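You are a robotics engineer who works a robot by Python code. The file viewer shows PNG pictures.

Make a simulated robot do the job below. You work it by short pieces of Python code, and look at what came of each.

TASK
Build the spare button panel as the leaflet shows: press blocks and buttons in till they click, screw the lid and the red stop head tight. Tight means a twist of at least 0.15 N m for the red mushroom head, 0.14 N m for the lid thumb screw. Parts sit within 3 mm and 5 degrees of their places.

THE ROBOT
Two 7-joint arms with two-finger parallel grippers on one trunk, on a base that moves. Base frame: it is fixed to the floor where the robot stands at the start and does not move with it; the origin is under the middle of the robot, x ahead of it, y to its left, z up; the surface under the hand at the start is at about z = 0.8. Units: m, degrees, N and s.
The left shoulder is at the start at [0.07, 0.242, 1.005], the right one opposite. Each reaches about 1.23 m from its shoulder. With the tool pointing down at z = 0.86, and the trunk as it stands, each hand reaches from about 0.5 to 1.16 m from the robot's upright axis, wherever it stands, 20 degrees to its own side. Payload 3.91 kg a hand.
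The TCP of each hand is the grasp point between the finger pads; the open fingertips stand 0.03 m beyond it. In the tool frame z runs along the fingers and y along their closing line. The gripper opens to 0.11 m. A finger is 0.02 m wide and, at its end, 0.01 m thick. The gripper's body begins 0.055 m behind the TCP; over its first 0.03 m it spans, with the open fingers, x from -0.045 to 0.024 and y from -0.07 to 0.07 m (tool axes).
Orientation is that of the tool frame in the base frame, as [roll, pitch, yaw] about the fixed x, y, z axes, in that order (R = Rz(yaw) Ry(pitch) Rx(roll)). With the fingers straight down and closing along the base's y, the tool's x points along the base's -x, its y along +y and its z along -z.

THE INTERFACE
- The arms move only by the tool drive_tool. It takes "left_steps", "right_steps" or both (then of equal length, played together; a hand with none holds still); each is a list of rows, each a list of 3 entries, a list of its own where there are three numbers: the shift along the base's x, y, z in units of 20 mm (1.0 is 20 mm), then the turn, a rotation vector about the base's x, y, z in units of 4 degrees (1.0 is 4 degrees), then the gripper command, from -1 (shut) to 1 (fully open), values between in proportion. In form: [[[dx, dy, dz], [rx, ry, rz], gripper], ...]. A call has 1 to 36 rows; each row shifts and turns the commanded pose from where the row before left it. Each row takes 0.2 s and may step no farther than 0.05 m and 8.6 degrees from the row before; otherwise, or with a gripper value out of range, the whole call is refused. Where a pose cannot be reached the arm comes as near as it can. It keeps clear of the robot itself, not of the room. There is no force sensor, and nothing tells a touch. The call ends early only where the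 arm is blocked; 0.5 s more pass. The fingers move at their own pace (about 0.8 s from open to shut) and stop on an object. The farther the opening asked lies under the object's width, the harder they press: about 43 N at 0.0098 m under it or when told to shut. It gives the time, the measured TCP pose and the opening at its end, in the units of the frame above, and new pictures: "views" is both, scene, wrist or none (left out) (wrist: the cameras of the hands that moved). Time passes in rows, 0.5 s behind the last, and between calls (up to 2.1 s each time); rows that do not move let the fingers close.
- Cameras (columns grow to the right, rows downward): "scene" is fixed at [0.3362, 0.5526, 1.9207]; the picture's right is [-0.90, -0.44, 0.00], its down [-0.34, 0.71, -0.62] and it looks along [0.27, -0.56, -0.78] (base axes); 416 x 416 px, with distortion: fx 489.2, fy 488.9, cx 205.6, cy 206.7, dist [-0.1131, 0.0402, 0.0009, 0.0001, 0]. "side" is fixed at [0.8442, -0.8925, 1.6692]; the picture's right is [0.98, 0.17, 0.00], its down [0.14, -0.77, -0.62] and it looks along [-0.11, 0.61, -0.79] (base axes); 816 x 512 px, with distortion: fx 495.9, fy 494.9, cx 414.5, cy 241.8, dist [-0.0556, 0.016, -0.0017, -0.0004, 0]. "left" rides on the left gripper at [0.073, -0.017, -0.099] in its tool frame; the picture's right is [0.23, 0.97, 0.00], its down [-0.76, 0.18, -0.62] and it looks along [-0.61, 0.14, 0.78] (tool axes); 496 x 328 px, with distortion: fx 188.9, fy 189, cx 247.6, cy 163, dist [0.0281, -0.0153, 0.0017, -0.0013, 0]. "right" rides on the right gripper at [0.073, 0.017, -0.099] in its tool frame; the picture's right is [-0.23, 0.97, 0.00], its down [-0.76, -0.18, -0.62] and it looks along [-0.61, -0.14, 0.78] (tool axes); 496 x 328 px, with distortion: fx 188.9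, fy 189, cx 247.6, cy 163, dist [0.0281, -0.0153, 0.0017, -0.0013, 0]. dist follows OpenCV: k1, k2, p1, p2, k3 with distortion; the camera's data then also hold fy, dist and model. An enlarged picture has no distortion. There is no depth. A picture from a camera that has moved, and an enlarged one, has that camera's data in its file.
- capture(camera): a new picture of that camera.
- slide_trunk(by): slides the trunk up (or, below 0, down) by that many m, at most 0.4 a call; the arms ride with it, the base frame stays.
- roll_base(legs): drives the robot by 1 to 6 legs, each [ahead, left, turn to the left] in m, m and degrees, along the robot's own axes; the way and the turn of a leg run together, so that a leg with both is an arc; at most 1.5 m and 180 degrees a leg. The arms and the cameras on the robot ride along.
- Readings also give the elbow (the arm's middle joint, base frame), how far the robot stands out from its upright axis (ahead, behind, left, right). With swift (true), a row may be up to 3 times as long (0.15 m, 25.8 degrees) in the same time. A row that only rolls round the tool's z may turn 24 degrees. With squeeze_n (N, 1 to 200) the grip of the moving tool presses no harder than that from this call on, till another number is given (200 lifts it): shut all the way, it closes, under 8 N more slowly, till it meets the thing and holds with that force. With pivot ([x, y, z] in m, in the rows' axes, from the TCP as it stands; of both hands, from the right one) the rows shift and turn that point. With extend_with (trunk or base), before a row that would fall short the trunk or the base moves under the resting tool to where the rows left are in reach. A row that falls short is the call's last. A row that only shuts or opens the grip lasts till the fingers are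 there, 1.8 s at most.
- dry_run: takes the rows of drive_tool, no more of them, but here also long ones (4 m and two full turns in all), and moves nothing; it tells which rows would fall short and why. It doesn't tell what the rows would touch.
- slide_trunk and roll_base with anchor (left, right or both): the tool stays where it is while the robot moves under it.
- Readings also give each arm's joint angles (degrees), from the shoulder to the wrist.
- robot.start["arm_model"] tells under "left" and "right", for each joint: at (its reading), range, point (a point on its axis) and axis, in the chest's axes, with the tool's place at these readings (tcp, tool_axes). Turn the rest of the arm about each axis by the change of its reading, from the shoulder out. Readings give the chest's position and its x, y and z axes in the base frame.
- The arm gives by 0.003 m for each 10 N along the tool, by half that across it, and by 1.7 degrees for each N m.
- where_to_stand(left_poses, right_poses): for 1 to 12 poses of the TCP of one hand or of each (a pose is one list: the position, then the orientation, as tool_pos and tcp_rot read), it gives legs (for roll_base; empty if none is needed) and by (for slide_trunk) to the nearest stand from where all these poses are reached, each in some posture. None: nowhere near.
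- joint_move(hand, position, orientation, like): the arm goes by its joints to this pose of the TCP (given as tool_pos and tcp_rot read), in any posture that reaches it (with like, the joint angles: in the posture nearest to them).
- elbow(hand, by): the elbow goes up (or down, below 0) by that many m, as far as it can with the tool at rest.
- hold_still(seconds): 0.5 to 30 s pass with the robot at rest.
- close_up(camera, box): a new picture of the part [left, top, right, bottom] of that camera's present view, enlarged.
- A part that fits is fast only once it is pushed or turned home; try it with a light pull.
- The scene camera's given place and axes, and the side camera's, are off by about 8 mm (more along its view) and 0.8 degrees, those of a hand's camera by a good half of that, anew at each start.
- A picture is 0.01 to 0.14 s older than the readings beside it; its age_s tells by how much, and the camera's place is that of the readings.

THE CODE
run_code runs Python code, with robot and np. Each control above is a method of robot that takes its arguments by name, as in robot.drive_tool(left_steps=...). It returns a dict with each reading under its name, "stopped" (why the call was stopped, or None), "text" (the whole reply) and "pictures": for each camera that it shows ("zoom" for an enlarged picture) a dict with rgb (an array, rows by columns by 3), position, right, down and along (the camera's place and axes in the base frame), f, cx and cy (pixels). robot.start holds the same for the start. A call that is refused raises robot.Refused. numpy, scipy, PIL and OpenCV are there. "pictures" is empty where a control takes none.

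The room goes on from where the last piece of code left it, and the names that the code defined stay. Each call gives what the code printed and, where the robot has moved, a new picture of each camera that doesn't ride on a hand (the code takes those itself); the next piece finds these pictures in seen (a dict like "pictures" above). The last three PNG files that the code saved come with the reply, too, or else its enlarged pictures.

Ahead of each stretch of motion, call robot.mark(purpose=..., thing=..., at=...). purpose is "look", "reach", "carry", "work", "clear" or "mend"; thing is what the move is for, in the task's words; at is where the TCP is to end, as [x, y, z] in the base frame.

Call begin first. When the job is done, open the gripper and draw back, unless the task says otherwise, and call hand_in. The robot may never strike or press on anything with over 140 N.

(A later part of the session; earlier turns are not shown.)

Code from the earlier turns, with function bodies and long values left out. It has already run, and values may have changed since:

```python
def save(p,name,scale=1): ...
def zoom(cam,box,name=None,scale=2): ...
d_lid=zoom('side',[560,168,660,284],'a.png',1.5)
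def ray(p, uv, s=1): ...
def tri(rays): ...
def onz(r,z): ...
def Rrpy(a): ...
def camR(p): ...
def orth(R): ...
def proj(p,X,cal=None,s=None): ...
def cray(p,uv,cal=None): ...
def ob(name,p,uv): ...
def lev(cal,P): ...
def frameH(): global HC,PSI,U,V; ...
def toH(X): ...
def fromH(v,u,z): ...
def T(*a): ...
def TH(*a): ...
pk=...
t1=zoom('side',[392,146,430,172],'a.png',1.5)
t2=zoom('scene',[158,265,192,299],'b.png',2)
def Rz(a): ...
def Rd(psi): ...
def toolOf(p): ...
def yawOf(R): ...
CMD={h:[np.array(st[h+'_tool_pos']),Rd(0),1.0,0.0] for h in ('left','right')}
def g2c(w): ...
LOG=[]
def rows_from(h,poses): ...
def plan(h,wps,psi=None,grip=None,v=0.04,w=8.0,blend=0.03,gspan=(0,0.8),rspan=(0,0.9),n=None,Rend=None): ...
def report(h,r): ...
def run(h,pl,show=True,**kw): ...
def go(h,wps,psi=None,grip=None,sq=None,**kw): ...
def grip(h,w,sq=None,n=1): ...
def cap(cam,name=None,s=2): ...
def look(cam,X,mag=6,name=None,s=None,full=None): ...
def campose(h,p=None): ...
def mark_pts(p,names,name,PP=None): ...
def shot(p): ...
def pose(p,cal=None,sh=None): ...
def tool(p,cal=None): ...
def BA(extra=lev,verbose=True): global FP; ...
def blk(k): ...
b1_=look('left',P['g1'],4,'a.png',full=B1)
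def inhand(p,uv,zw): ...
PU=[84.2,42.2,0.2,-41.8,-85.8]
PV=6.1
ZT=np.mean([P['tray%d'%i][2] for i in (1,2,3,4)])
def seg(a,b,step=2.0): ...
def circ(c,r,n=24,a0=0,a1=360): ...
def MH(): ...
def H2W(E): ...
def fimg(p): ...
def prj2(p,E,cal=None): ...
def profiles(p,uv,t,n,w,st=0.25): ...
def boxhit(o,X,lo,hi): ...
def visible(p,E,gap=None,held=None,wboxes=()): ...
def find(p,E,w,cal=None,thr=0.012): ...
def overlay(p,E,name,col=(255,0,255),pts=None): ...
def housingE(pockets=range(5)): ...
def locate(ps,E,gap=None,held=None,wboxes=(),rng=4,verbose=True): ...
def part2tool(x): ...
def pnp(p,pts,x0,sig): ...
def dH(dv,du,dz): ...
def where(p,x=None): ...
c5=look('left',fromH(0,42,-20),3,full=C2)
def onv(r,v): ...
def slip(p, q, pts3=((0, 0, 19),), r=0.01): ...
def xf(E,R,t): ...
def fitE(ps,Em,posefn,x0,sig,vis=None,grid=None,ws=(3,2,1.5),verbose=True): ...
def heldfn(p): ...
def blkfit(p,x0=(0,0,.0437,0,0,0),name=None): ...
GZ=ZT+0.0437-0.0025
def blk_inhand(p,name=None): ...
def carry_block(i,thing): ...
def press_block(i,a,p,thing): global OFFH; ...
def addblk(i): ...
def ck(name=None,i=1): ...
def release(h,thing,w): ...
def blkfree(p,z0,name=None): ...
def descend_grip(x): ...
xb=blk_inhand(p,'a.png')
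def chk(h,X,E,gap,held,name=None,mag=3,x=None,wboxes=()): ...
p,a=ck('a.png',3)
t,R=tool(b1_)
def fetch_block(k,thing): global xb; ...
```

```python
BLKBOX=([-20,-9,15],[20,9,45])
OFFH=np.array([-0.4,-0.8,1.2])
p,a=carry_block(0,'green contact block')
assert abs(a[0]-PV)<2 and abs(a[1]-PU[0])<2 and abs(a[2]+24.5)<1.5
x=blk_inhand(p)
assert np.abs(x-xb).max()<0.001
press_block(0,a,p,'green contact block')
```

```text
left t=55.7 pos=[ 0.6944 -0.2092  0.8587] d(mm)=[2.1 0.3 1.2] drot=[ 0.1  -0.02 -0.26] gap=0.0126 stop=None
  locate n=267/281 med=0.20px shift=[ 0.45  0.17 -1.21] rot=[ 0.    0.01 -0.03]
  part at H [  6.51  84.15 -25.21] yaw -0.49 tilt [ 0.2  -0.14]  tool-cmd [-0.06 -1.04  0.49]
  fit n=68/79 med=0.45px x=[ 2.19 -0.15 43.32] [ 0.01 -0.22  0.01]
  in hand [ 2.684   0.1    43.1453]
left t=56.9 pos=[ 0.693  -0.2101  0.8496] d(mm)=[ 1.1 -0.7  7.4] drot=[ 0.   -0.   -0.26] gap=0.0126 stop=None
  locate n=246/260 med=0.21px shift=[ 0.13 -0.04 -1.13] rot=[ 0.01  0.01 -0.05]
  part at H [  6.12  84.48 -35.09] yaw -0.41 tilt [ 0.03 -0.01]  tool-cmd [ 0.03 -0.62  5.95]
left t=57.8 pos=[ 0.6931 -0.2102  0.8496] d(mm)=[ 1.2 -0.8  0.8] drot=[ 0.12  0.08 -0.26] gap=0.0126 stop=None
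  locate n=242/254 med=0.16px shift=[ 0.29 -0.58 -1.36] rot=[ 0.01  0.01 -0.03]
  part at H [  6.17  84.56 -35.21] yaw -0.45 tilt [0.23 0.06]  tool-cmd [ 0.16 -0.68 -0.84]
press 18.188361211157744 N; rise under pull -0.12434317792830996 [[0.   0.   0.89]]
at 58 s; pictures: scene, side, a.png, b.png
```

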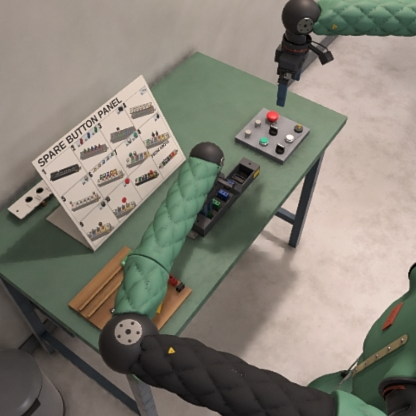

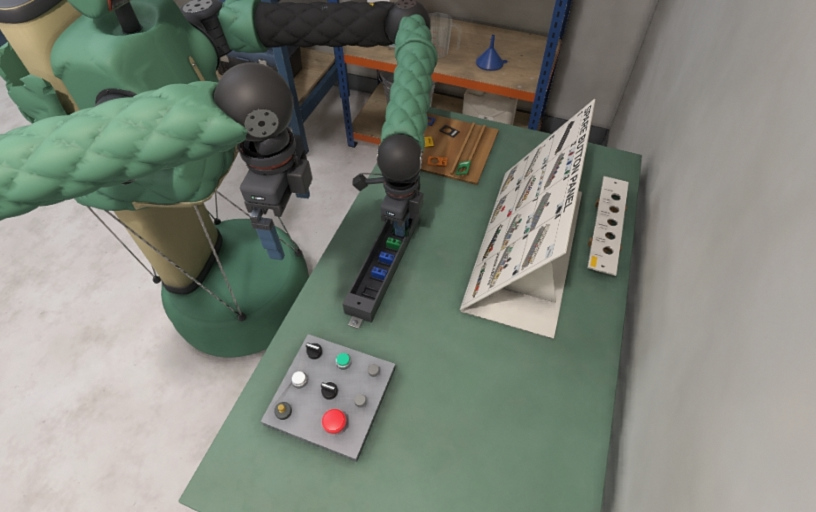

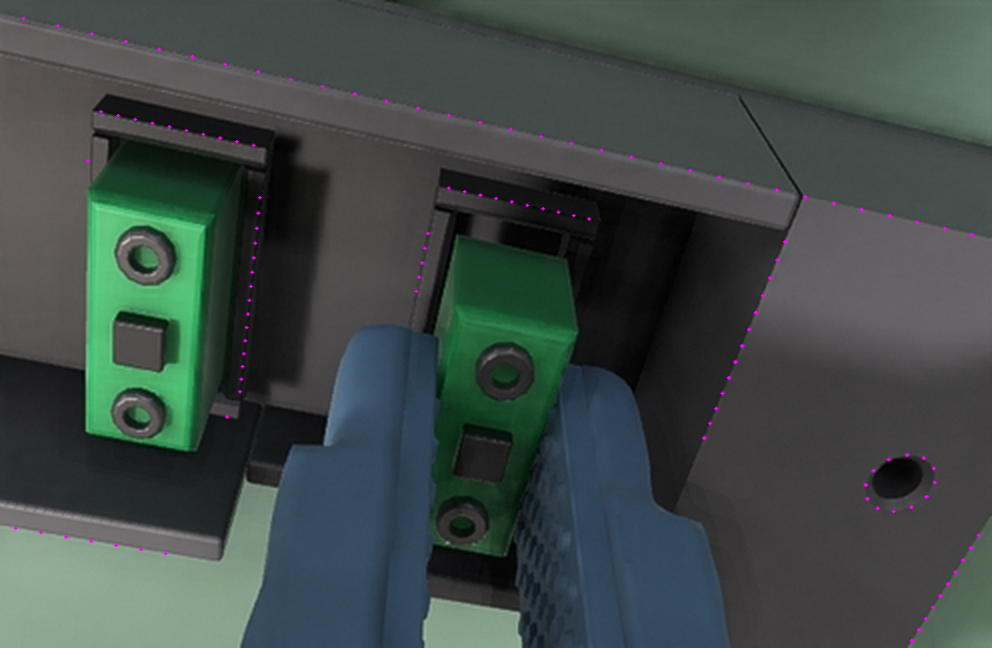

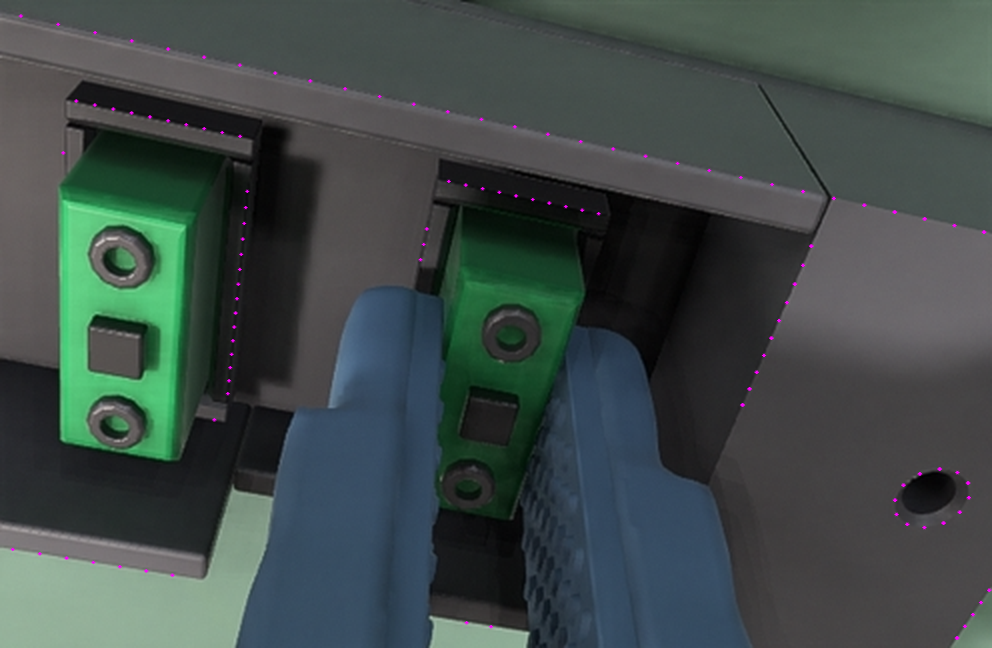

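```python
addblk(0)
release('left','green contact block',0.019)
fetch_block('red','red contact block')
tg=fromH(PV,PU[4],-24.5)-Rd(PSI)@xb[:3]; p0=CMD['left'][0]
pl=plan('left',[[p0[0],p0[1],0.905],[tg[0],tg[1],0.905],tg],PSI,rspan=(0.15,0.8),blend=[0.03,0.015])
print(robot.dry_run(left_steps=rows_from('left',pl[0]))['text'])
```

```text
left t=58.6 pos=[ 0.6923 -0.2115  0.8495] d(mm)=[ 0.4 -2.1  0.7] drot=[-0.12 -0.08 -0.16] gap=0.0188 stop=None
left t=61.5 pos=[0.6774 0.0231 0.8518] d(mm)=[ 0.3 -1.2  2.2] drot=[-0.15 -0.17  0.16] gap=0.0278 stop=None
left t=62.2 pos=[0.6779 0.0229 0.8515] d(mm)=[ 0.8 -1.4  1.9] drot=[-0.03 -0.1   0.16] gap=0.0129 stop=None
  fit n=67/79 med=0.36px x=[-1.15  0.17 44.23] [-0.   -0.08 -0.04]
  in hand [-0.6617  0.1    44.0502]
every row is in reach
at 62 s; pictures: scene, side, a.png
```

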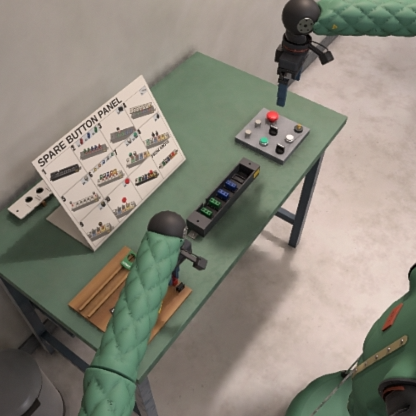

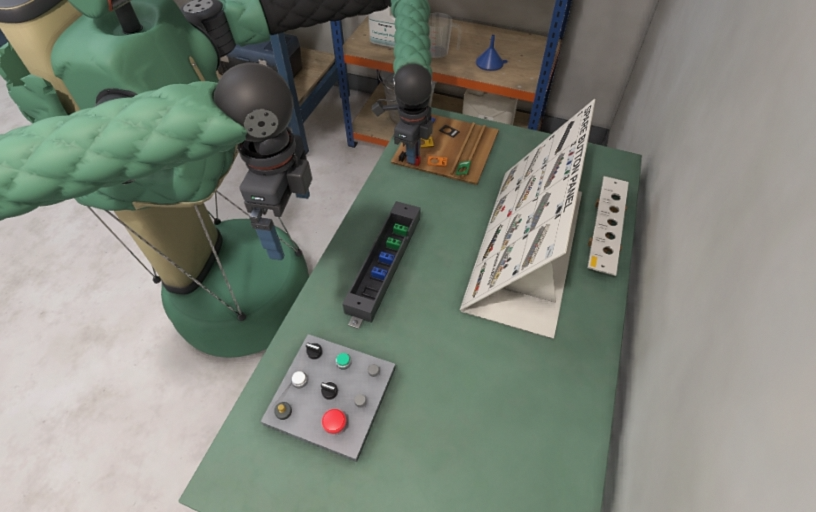

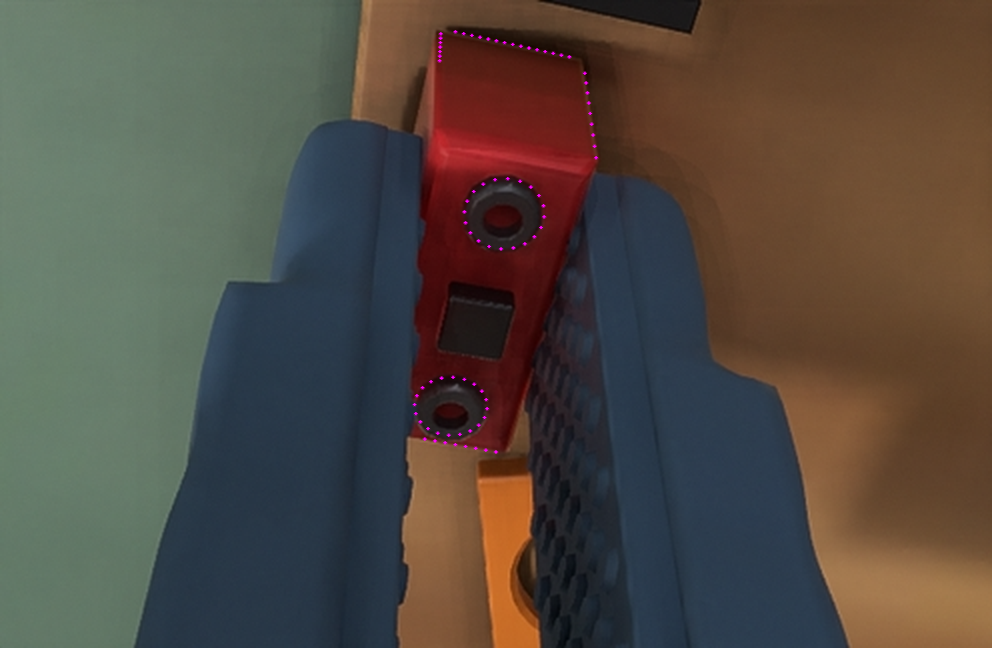

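```python
GRC=np.array([0.6463,0.0323,ZT])
gr1=look('left',GRC+[0,0,0.01],5,'c.png')
def carry_block(i,thing):
    tg=fromH(PV,PU[i],-24.5)-Rd(PSI)@xb[:3]-dH(*OFFH); p0=CMD['left'][0]
    robot.mark(purpose='carry',thing=thing,at=[float(a) for a in tg+[0,0,-0.0105]])
    go('left',[[p0[0],p0[1],0.905],[tg[0],tg[1],0.905],tg],PSI,rspan=(0.15,0.8),blend=[0.02,0.015])
    return ck('a.png',i)
OFFH=np.array([-0.5,-1.4,1.4])
p,a=carry_block(4,'red contact block')
assert abs(a[0]-PV)<2 and abs(a[1]-PU[4])<2 and abs(a[2]+24.5)<1.5
x=blk_inhand(p)
assert np.abs(x-xb).max()<0.001
press_block(4,a,p,'red contact block')
```

```text
left t=66.0 pos=[ 0.6612 -0.376   0.8589] d(mm)=[ 1.1 -0.1  0.9] drot=[-0.03 -0.2   0.09] gap=0.0127 stop=None
  locate n=299/328 med=0.24px shift=[-0.1  -1.41 -0.44] rot=[-0.01  0.   -0.  ]
  part at H [  6.8  -85.97 -24.88] yaw 0.04 tilt [-0.11 -0.09]  tool-cmd [ 0.11 -1.5   1.02]
  fit n=74/79 med=0.35px x=[-0.82 -0.01 43.52] [ 0.01 -0.27 -0.05]
  in hand [-0.3348  0.1    43.3443]
left t=67.4 pos=[ 0.661  -0.376   0.8488] d(mm)=[ 1.6 -0.4  6.5] drot=[ 0.05 -0.31  0.09] gap=0.0127 stop=None
  locate n=250/300 med=0.19px shift=[-0.36  0.75  0.23] rot=[-0.01  0.   -0.  ]
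  part at H [  5.93 -85.43 -34.71] yaw 0.13 tilt [-0.1  -0.17]  tool-cmd [-0.11 -1.14  6.86]
left t=68.2 pos=[ 0.661  -0.376   0.8488] d(mm)=[ 1.6 -0.4 -0.5] drot=[-0.05 -0.3   0.09] gap=0.0127 stop=None
  locate n=248/298 med=0.13px shift=[-0.34  0.77  0.21] rot=[-0.01  0.   -0.  ]
  part at H [  5.95 -85.44 -34.72] yaw 0.13 tilt [-0.12 -0.17]  tool-cmd [-0.1  -1.14 -0.19]
press 19.466159310486862 N; rise under pull -0.015301367269124455 [[0.   0.   0.92]]
at 68 s; pictures: scene, side, c.png, a.png, b.png
```

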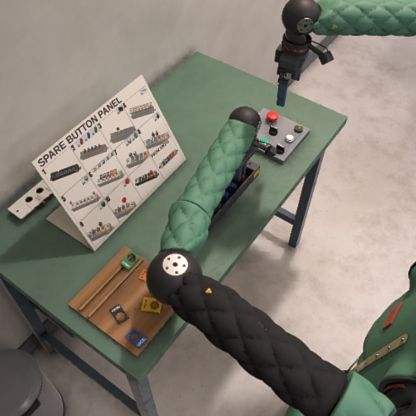

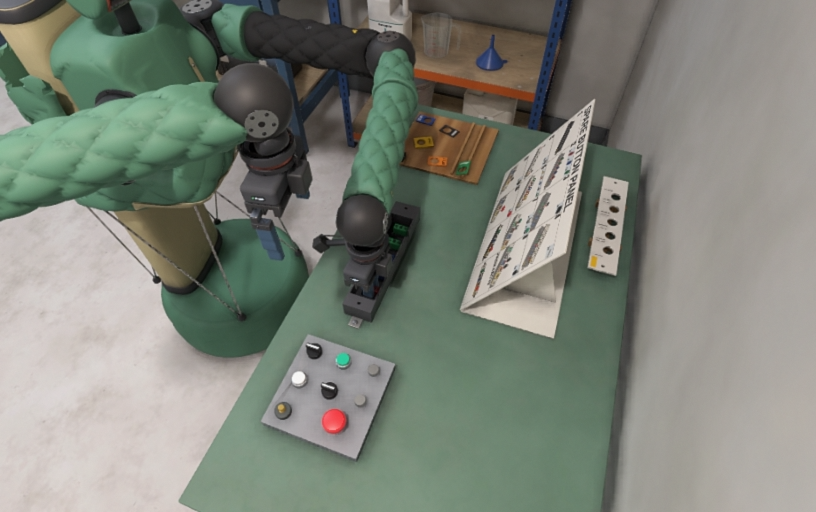

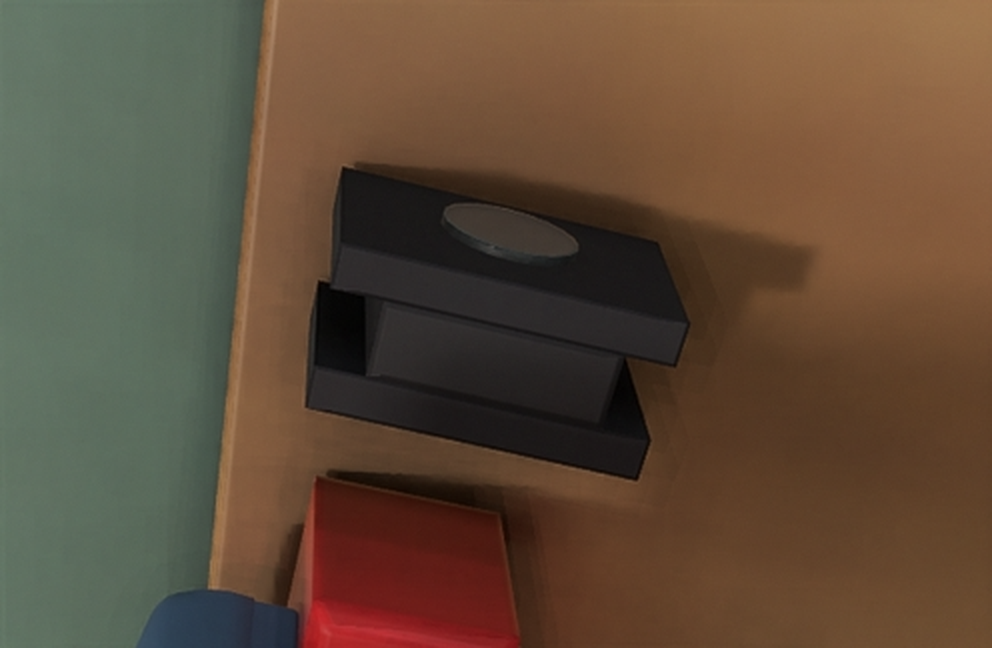

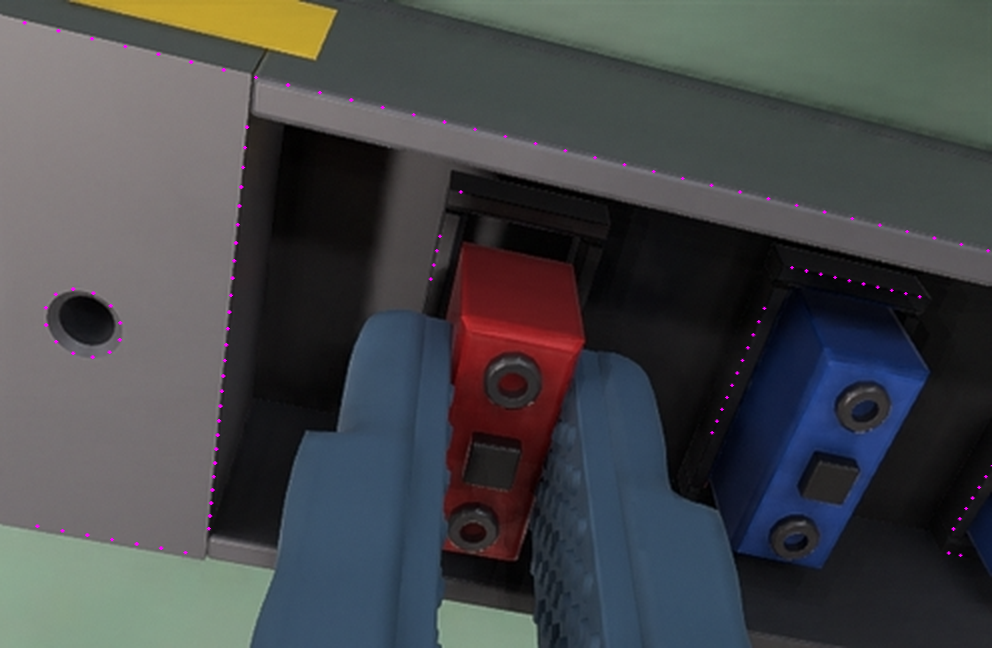

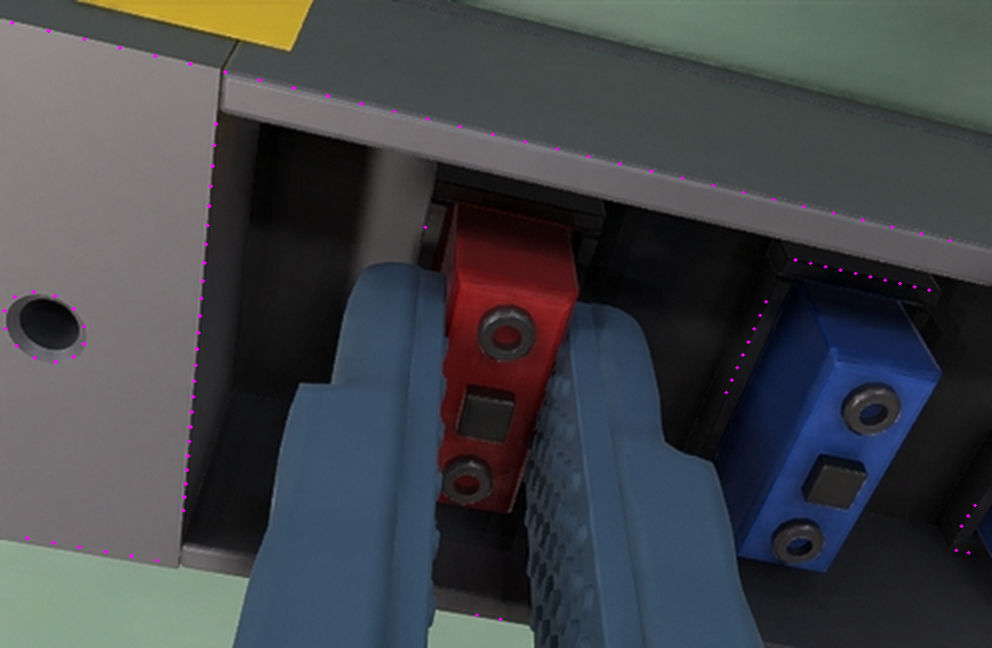

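```python
addblk(4)
t,R=tool(gr1); zt=t[2]-0.0437; print(t,zt,ZT)
for h in (17.8,):
    C=np.array([onz(cray(gr1,uv),zt+h/1000) for uv in [(341,240),(690,322),(676,366),(331,286),(316,364),(650,438),(638,480),(305,407)]])
    gc=C[[0,1,6,7]].mean(0); e=C[1]-C[0]+C[6]-C[7]; gth=np.degrees(np.arctan2(e[1],e[0]))-90; print(gc,gth)
    print(((C-gc)@Rz(gth)*1000).round(2))
    print(((np.array([onz(cray(gr1,uv),zt+17.3/1000) for uv in [(385,302),(620,356),(602,422),(367,376)]])-gc)@Rz(gth)*1000).round(2))
    print(((np.array([onz(cray(gr1,uv),zt) for uv in [(343,167),(657,241),(318,281)]])-gc)@Rz(gth)*1000).round(2))
gg=[T((t2,a),(t1,b))[0] for a,b in [((511,610),(428,210)),((653,470),(346,323)),((438,551),(505,233)),((581,412),(424,343))]]; print(np.mean(gg,0))
for k,v in pk.items():
    if k.startswith('notch'): print(k,*TH(*v))
print([ (l[3]['left_joint angles'],yawOf(l[2])) for l in LOG[-6:]])
n1=look('right',fromH(28,63,-5),6,'a.png'); n2=look('side',fromH(28,63,-5),12,'b.png')
```

```text
[0.6762 0.0227 0.8504] 0.806730314644447 0.8073856335976725
[0.6463 0.0319 0.8245] -15.071083743686515
[[ -5.26 -11.02   0.  ]
 [ -5.23  11.     0.  ]
 [ -2.44  11.04   0.  ]
 [ -2.48 -11.03   0.  ]
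 [  2.41 -10.93   0.  ]
 [  2.36  10.93   0.  ]
 [  5.23  11.05   0.  ]
 [  5.26 -11.04   0.  ]]
[[-2.1  -7.56 -0.5 ]
 [-2.1   7.55 -0.5 ]
 [ 2.21  7.72 -0.5 ]
 [ 2.63 -7.61 -0.5 ]]
[[ -4.62 -10.9  -17.8 ]
 [ -4.69  11.3  -17.8 ]
 [  3.14 -10.97 -17.8 ]]
[0.6462 0.0326 0.8254]
notch bot in - [ 26.5266  55.479  -18.4622] [0.1, 0.1]
notch top in + [26.4989 71.5171 -0.4397] [0.1, 0.1]
notch top in - [26.3788 54.7348 -0.3925] [0.0, 0.0]
notch top out + [29.4726 71.6245 -0.2181] [0.3, 0.3]
notch top out - [29.4982 54.7806  0.2002] [0.0, 0.0]
[([94.1, 8.8, -90.1, 94.4, 93.6, -89.8, 75.5], np.float64(-10.038700462160156)), ([93.5, 33.5, -89.1, 112.9, 93.2, -91.2, 64.2], np.float64(-15.358940175783284)), ([93.5, 33.5, -89.2, 112.8, 93.2, -91.2, 64.2], np.float64(-15.358940175783284)), ([95.1, -8.4, -89.9, 79.5, 94.6, -89.8, 78.1], np.float64(-9.888700462160152)), ([94.4, -8.4, -90.3, 79.7, 93.9, -89.4, 78.3], np.float64(-9.888700462160152)), ([94.5, -8.3, -90.2, 79.9, 93.9, -89.5, 78.4], np.float64(-9.888700462160152))]
at 68 s; pictures: a.png, b.png
```

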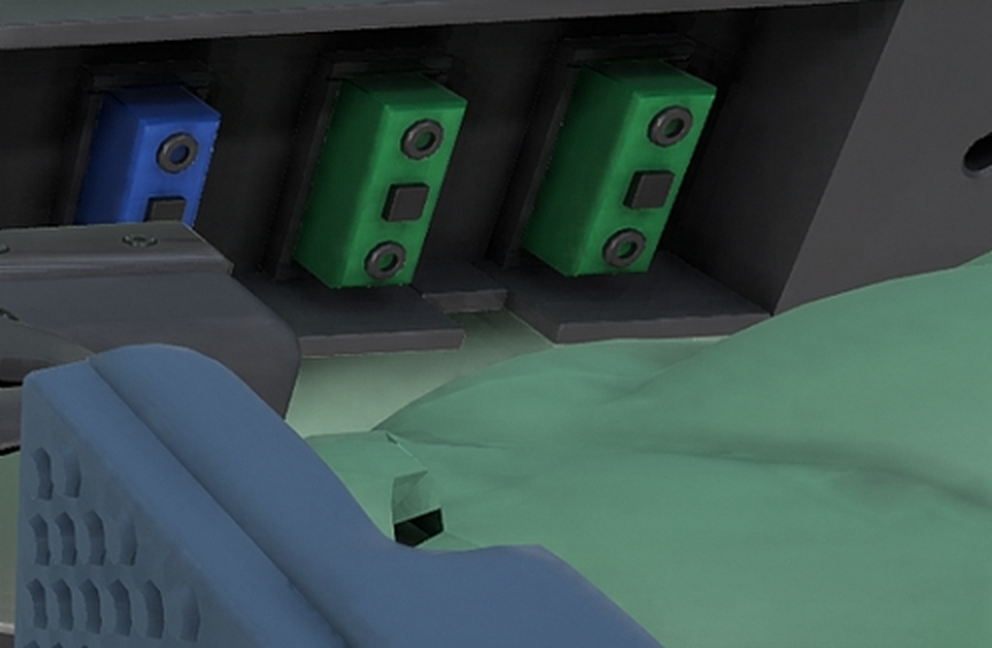

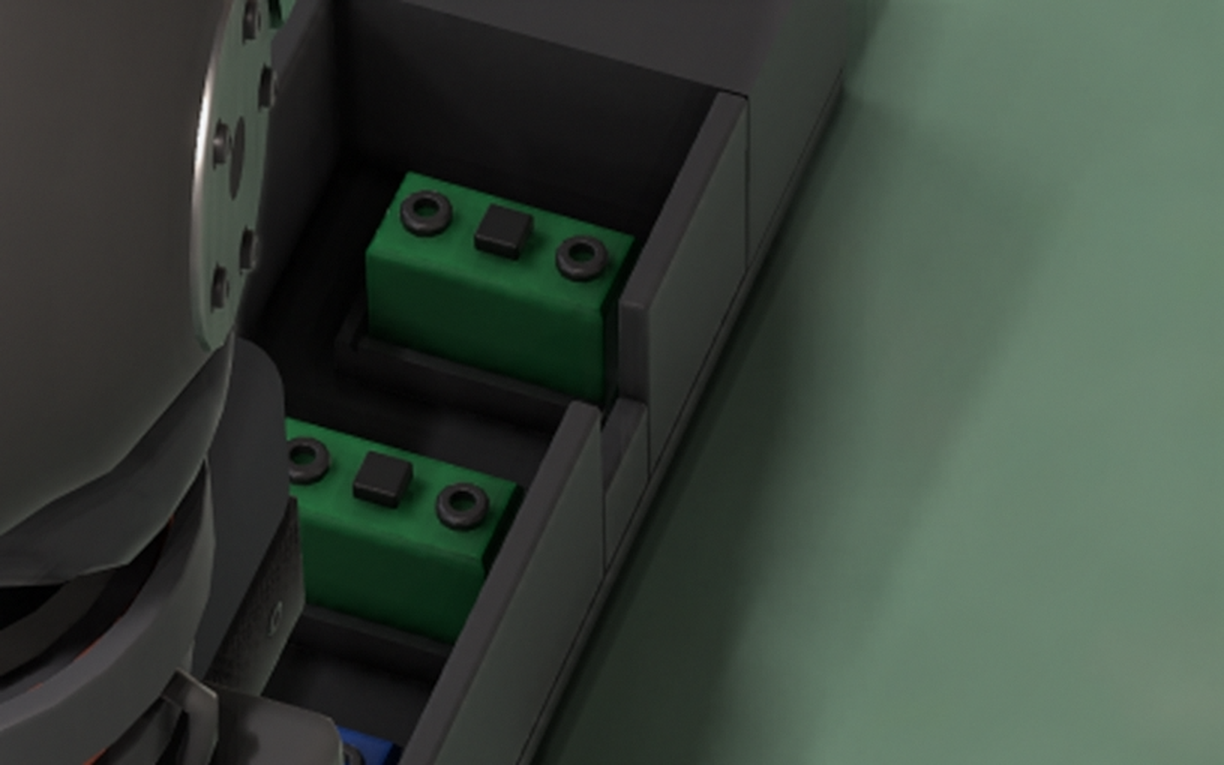

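```python
release('left','red contact block',0.022)
gc=np.array([0.6466,0.0329,0.8452])
robot.mark(purpose='reach',thing='cable grommet',at=[float(a) for a in gc])
p0=CMD['left'][0]
go('left',[[p0[0],p0[1],0.90],[gc[0],gc[1],0.90],gc],-105.07,0.026,gspan=(0.3,0.6),rspan=(0.22,0.85),blend=[0.02,0.025])
grip('left',0)
F=cap('left');g2_=look('left',gc+[0,0,-0.028],5,'a.png',full=F);campose('left',F)
# grommet model: x along its width, y across flanges, origin bottom centre
GRE=np.vstack([seg((-11,s*2.5,17.8),(-11,s*5.1,17.8),0.5) for s in (1,-1)]+[seg((11,s*2.5,17.8),(11,s*5.1,17.8),0.5) for s in (1,-1)]+
  [seg((-11,s*2.6,0),(-11,s*5.0,0),0.5) for s in (1,-1)]+[seg((-11,s*2.4,1),(-11,s*2.4,17),1.2) for s in (1,-1)]+[seg((-11,5.25,1),(-11,5.25,17),1.2),seg((-11,-5.25,1),(-11,-5.25,8),1.2),seg((-7.7,-2,0),(-7.7,2,0),0.5),seg((7.7,-1,17.3),(7.7,2,17.3),0.5)])
x,Ew=fitE([g2_],GRE,heldfn(g2_),(0,0,0.0387,0,0,0),[.003,.0005,.001,.003,.01,.005],grid=[(0,.003,25),(2,.002,9)])
overlay(g2_,Ew[0],'b.png')
```

```text
left t=69.1 pos=[ 0.6597 -0.3771  0.8499] d(mm)=[ 0.3 -1.5  0.6] drot=[ 0.06 -0.21  0.09] gap=0.0217 stop=None
left t=74.7 pos=[0.6478 0.0314 0.847 ] d(mm)=[ 1.2 -1.5  1.8] drot=[-0.1   0.03  0.07] gap=0.026 stop=None
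left t=75.2 pos=[0.6483 0.0314 0.8465] d(mm)=[ 1.7 -1.5  1.3] drot=[-0.1   0.03  0.07] gap=0.0091 stop=None
  cam-derived [0.6468 0.0322 0.8474] d(mm)=[ 0.24 -0.72  2.19] drot=[ 0.02  0.22 -0.13]
  fit n=66/86 med=0.24px x=[ 0.92  0.02 38.92] [ 0.01  0.03 -0.03]
at 75 s; pictures: scene, side, a.png, b.png
```

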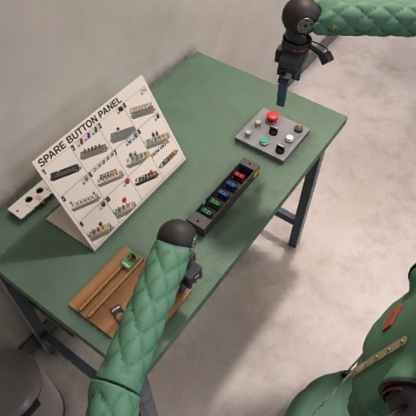

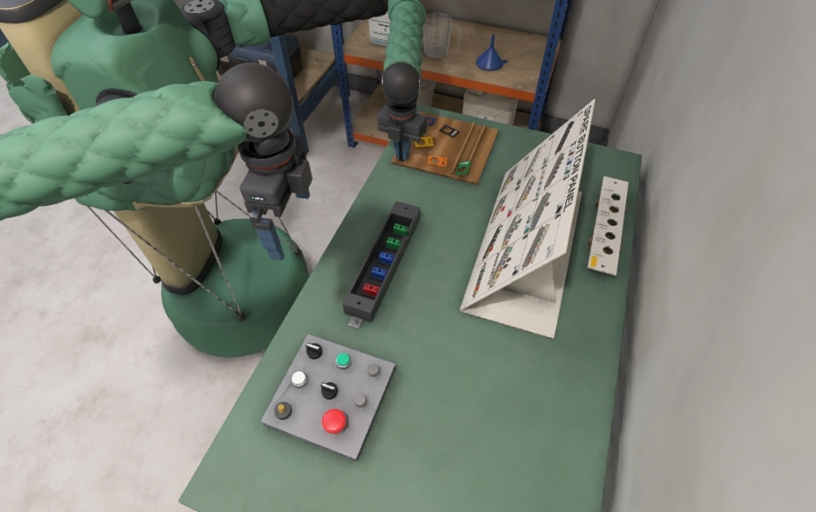

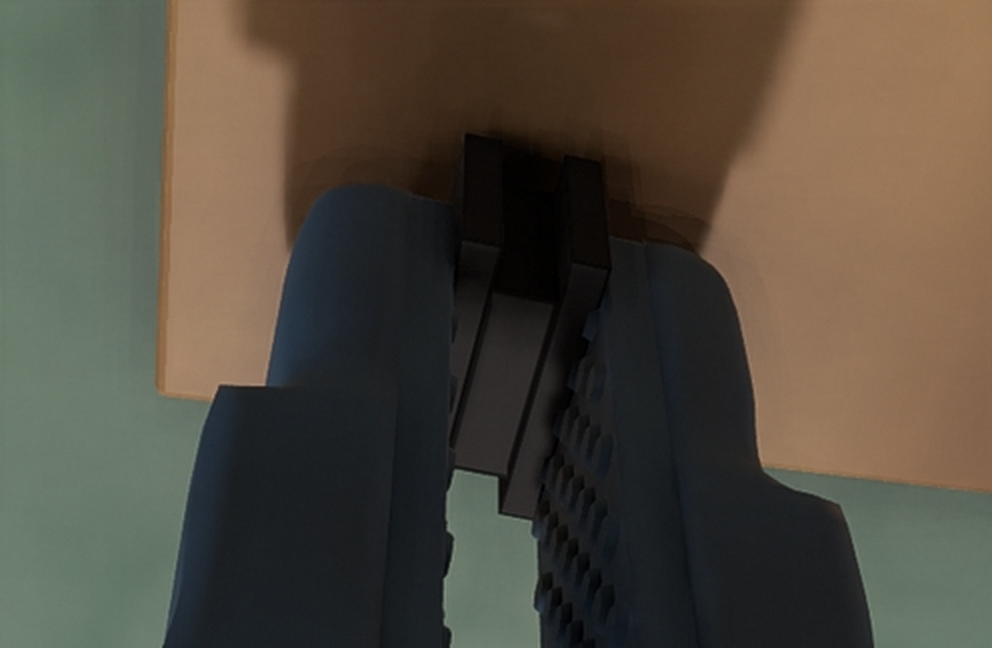

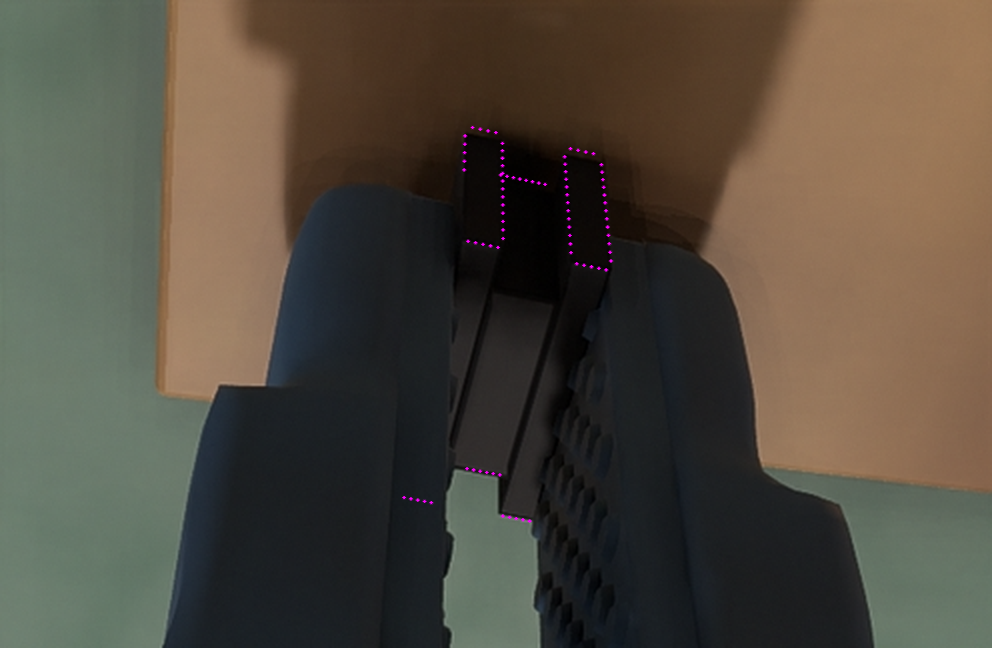

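```python
xg=x.copy(); xg[1]=0
NV,NU=28.1,63.2
tg=fromH(NV,NU,3.5)-Rd(PSI-90)@xg[:3]-dH(0,-0.8,0.8); p0=CMD['left'][0]
robot.mark(purpose='carry',thing='cable grommet',at=[float(a) for a in tg+[0,0,-0.021]])
go('left',[[p0[0],p0[1],0.90],[tg[0],tg[1],0.90],tg],PSI-90,blend=[0.025,0.015])
def notchE(): return H2W(np.vstack([seg((26.6,71.5,-.2),(29.6,71.5,-.2),0.5),seg((26.6,54.9,-.2),(29.6,54.9,-.2),0.5),seg((26.5,73,-.2),(26.5,107,-.2),1.5),seg((29.7,73,-.2),(29.7,107,-.2),1.5),seg((26.5,-100,-.2),(26.5,53,-.2),2),seg((29.7,-100,-.2),(29.7,53,-.2),2)]))
def blocksE(): return H2W(np.vstack([circ((PV+s*10.5,u,-35+24.2),3.4,12) for u in PU for s in (1,-1)]))
GRBOX=([-12,-6,18],[14,6,41])
F=cap('left','b.png');p=look('left',fromH(NV-8,NU+15,0),3,full=F);q=look('left',fromH(0,133,0),3,full=F)
Eall=np.vstack([housingE(()),notchE(),blocksE()])
Es=locate([p,q],Eall,0.009,GRBOX,rng=3);a=where(p,xg);overlay(p,Es[0],'a.png')
```

```text
left t=78.1 pos=[ 0.7075 -0.2352  0.883 ] d(mm)=[ 0.2 -0.9  1.6] drot=[ 0.21  0.06 -0.21] gap=0.0091 stop=None
  locate n=217/268 med=0.29px shift=[-0.54  0.1   0.31] rot=[-0.    0.    0.01]
  part at H [27.76 62.37  4.88] yaw -90.23 tilt [0.16 0.12]  tool-cmd [-0.25 -1.72  2.18]
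at 78 s; pictures: scene, side, b.png, a.png
```

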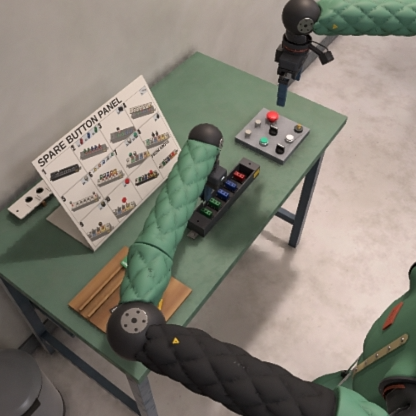

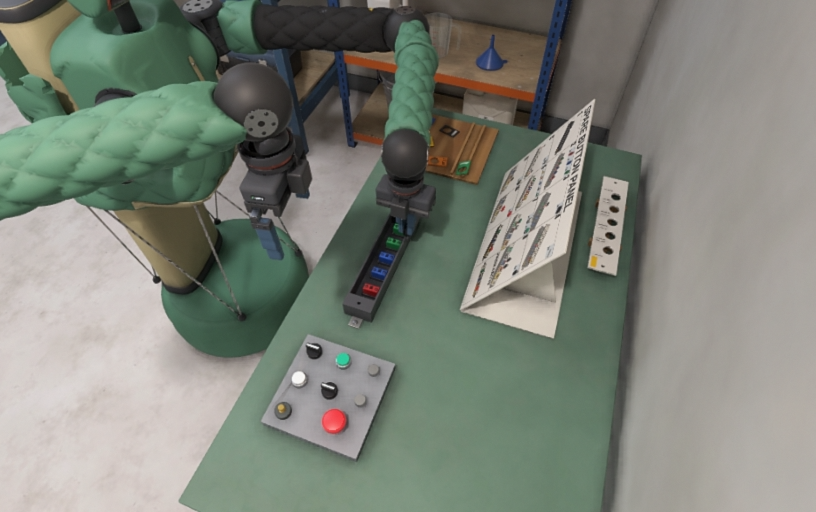

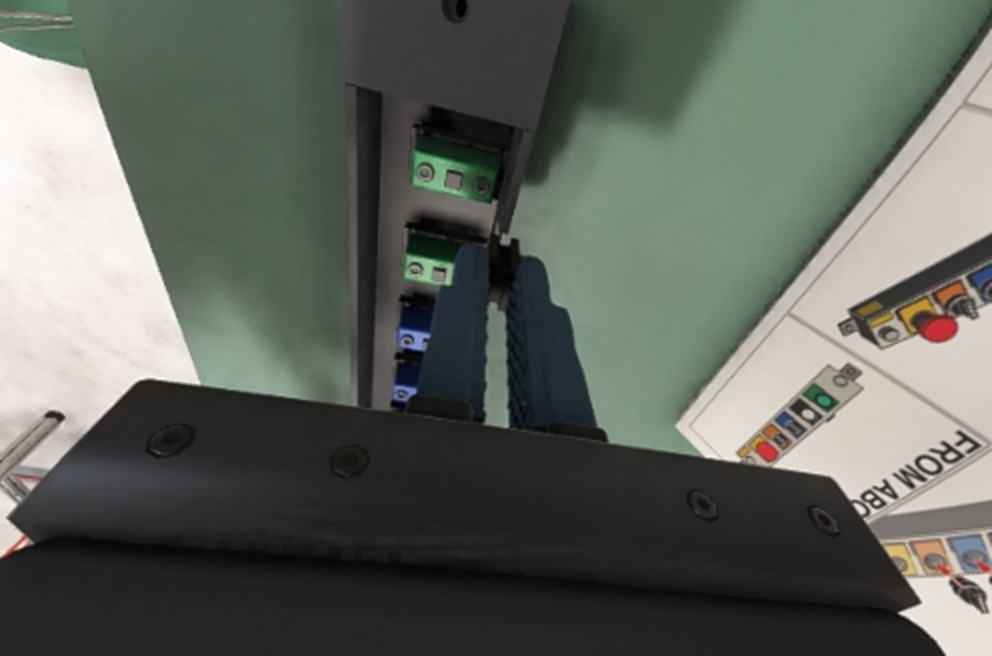

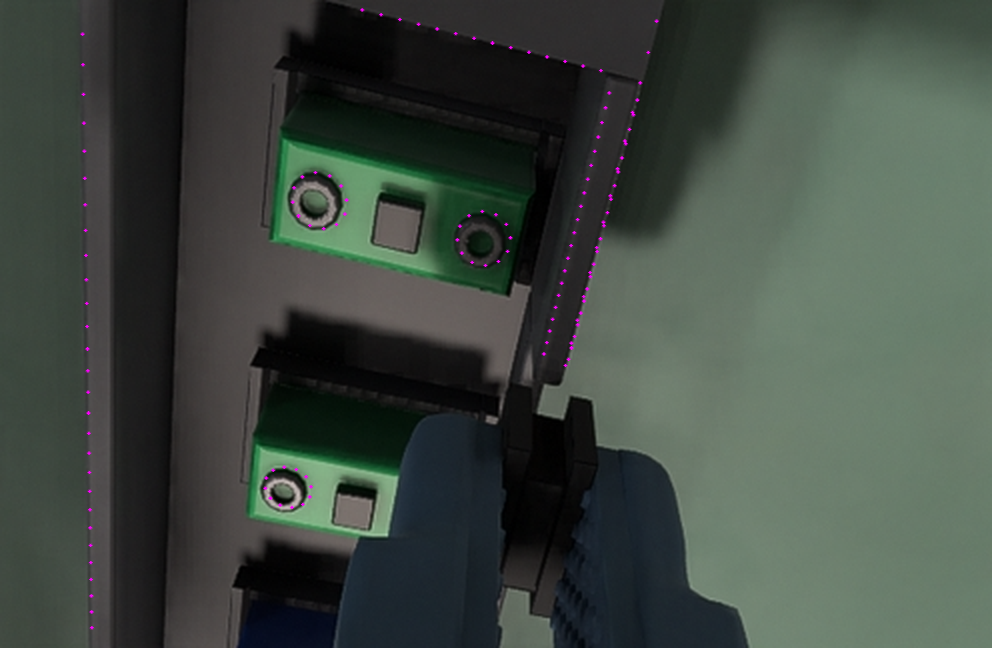

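```python
q=look('left',fromH(NV,NU+6,3),6,'a.png',full=F)
print(toH(onz(cray(p,(554,384)),HC[2]-0.0003)))
x,Ew=fitE([q],GRE[GRE[:,2]>0.5],heldfn(q),xg,[.003,.0005,.001,.003,.01,.005],grid=[(0,.001,9),(2,.001,5)])
t,R=tool(p)
for uv,zz in (((548,418),0),((548,418),1.2),((580,398),1.2)):
    X=onz(cray(p,uv),t[2]-xg[2]+zz/1000); print(toH(X))
q2=look('right',fromH(NV,NU,5),6,'b.png')
```

```text
[28.7897 71.554  -0.3   ]
  fit n=49/54 med=0.13px x=[ 0.92  0.04 38.83] [ 0.05 -0.1  -0.01]
[28.4889 69.2307  4.8757]
[28.3336 69.811   6.0757]
[31.5591 73.3254  6.0757]
at 78 s; pictures: a.png, b.png
```

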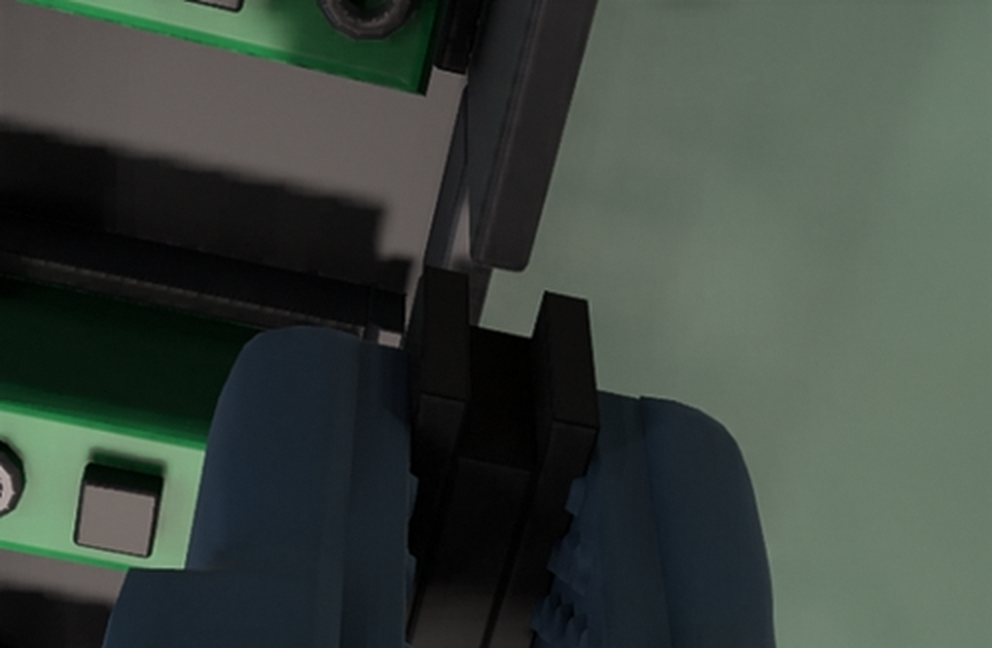

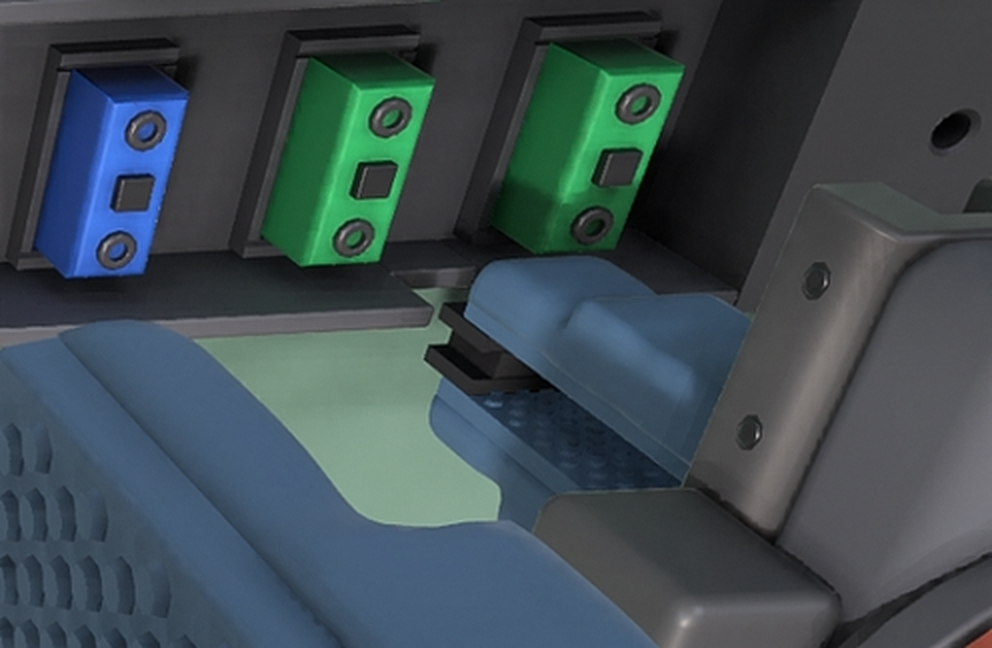

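```python
def ckg(name='a.png'):
    F=cap('left');p=look('left',fromH(NV-8,NU+15,0),3,full=F);q=look('left',fromH(0,133,0),3,full=F)
    Es=locate([p,q],Eall,0.009,GRBOX,rng=3);a=where(p,xg);overlay(p,Es[0],name); return p,a
robot.mark(purpose='work',thing='cable grommet',at=[float(b) for b in CMD['left'][0]+[0,0,-0.023]])
p1=CMD['left'][0]+dH(28.0-a[0],63.2-a[1],-2.5)
go('left',[p1,p1+dH(0,0,-6.5)],PSI-89.8,v=0.004,blend=0.001)
p,a=ckg()
if a[2]<-3.3:
    go('left',[CMD['left'][0]+dH(0,0,-20-a[2])],v=0.006); p,a=ckg()
```

```text
left t=79.2 pos=[ 0.709  -0.2334  0.8741] d(mm)=[1.4 0.1 1.7] drot=[0.12 0.08 0.19] gap=0.0091 stop=None
  locate n=214/253 med=0.28px shift=[-1.71 -0.68  0.11] rot=[-0.    0.    0.02]
  part at H [27.99 62.97 -4.98] yaw -89.80 tilt [0.28 0.1 ]  tool-cmd [-0.25 -2.04  1.32]
left t=80.1 pos=[ 0.7083 -0.2339  0.8598] d(mm)=[ 0.7 -0.4  2.4] drot=[ 0.2  -0.03  0.09] gap=0.0091 stop=None
  locate n=200/228 med=0.37px shift=[-2.08 -1.45 -1.63] rot=[-0.01  0.    0.01]
  part at H [ 27.53  62.76 -19.27] yaw -89.80 tilt [ 0.17 -0.01]  tool-cmd [-0.8  -2.18  2.05]
at 80 s; pictures: scene, side, a.png
```

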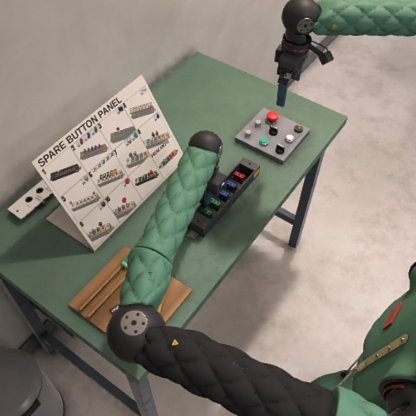

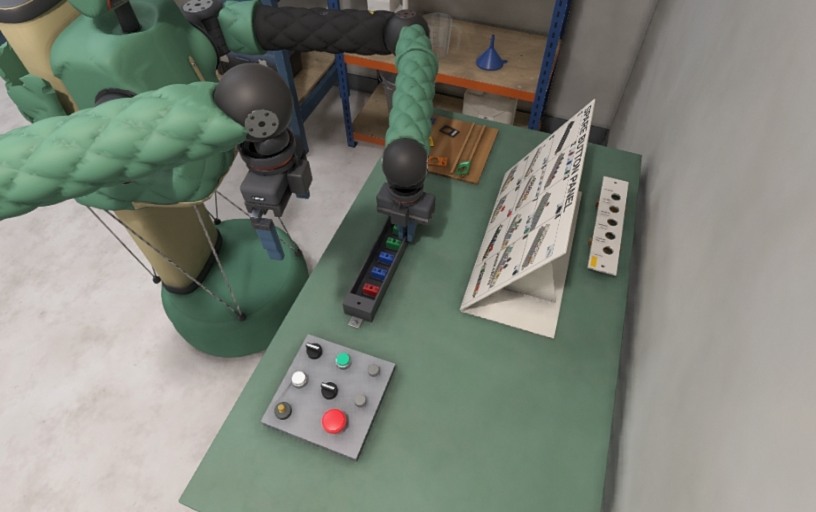

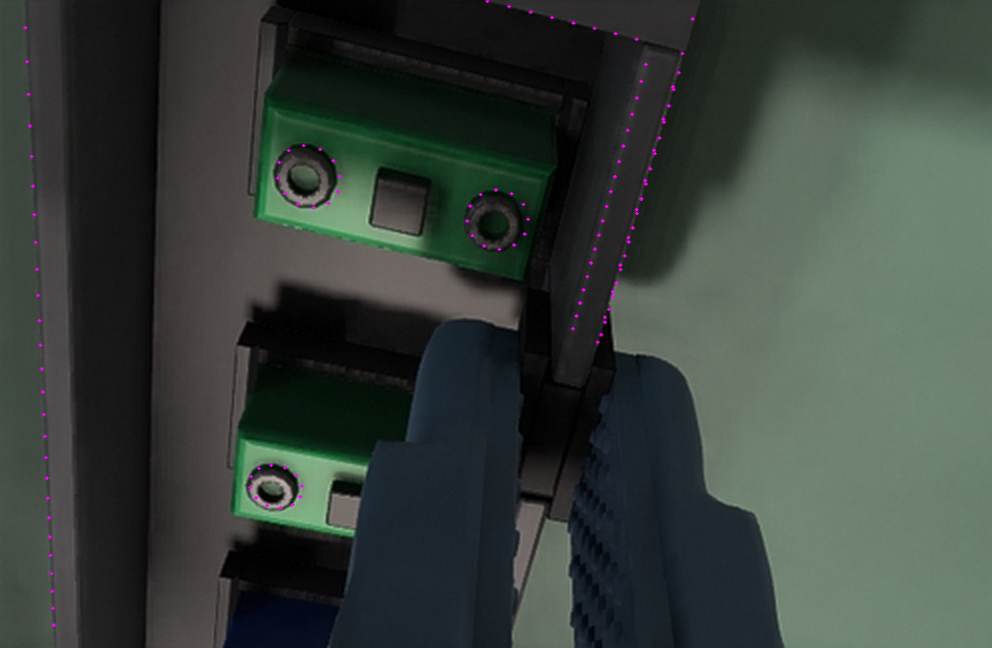

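```python
go('left',[CMD['left'][0]+dH(0.3,0.3,-4.5)],n=2); p,a=ckg()
x,Ew=fitE([p],GRE[GRE[:,2]>16],heldfn(p),xg,[.003,.0005,.001,.003,.01,.005])
print(toH(onz(cray(d_lid,(646,97)),0.826)))
```

```text
left t=80.7 pos=[ 0.7083 -0.2338  0.8597] d(mm)=[ 0.3 -0.5  6.8] drot=[ 0.1  -0.02  0.09] gap=0.0091 stop=None
  locate n=207/228 med=0.41px shift=[-2.09 -1.45 -1.52] rot=[-0.01  0.    0.  ]
  part at H [ 27.52  62.78 -19.17] yaw -89.80 tilt [ 0.09 -0.01]  tool-cmd [-1.12 -2.41  6.65]
  fit n=24/29 med=0.29px x=[ 1.05  0.07 38.79] [ 0.01 -0.04 -0.02]
[446.8614 397.6528 -13.8063]
at 81 s; pictures: scene, side, a.png
```

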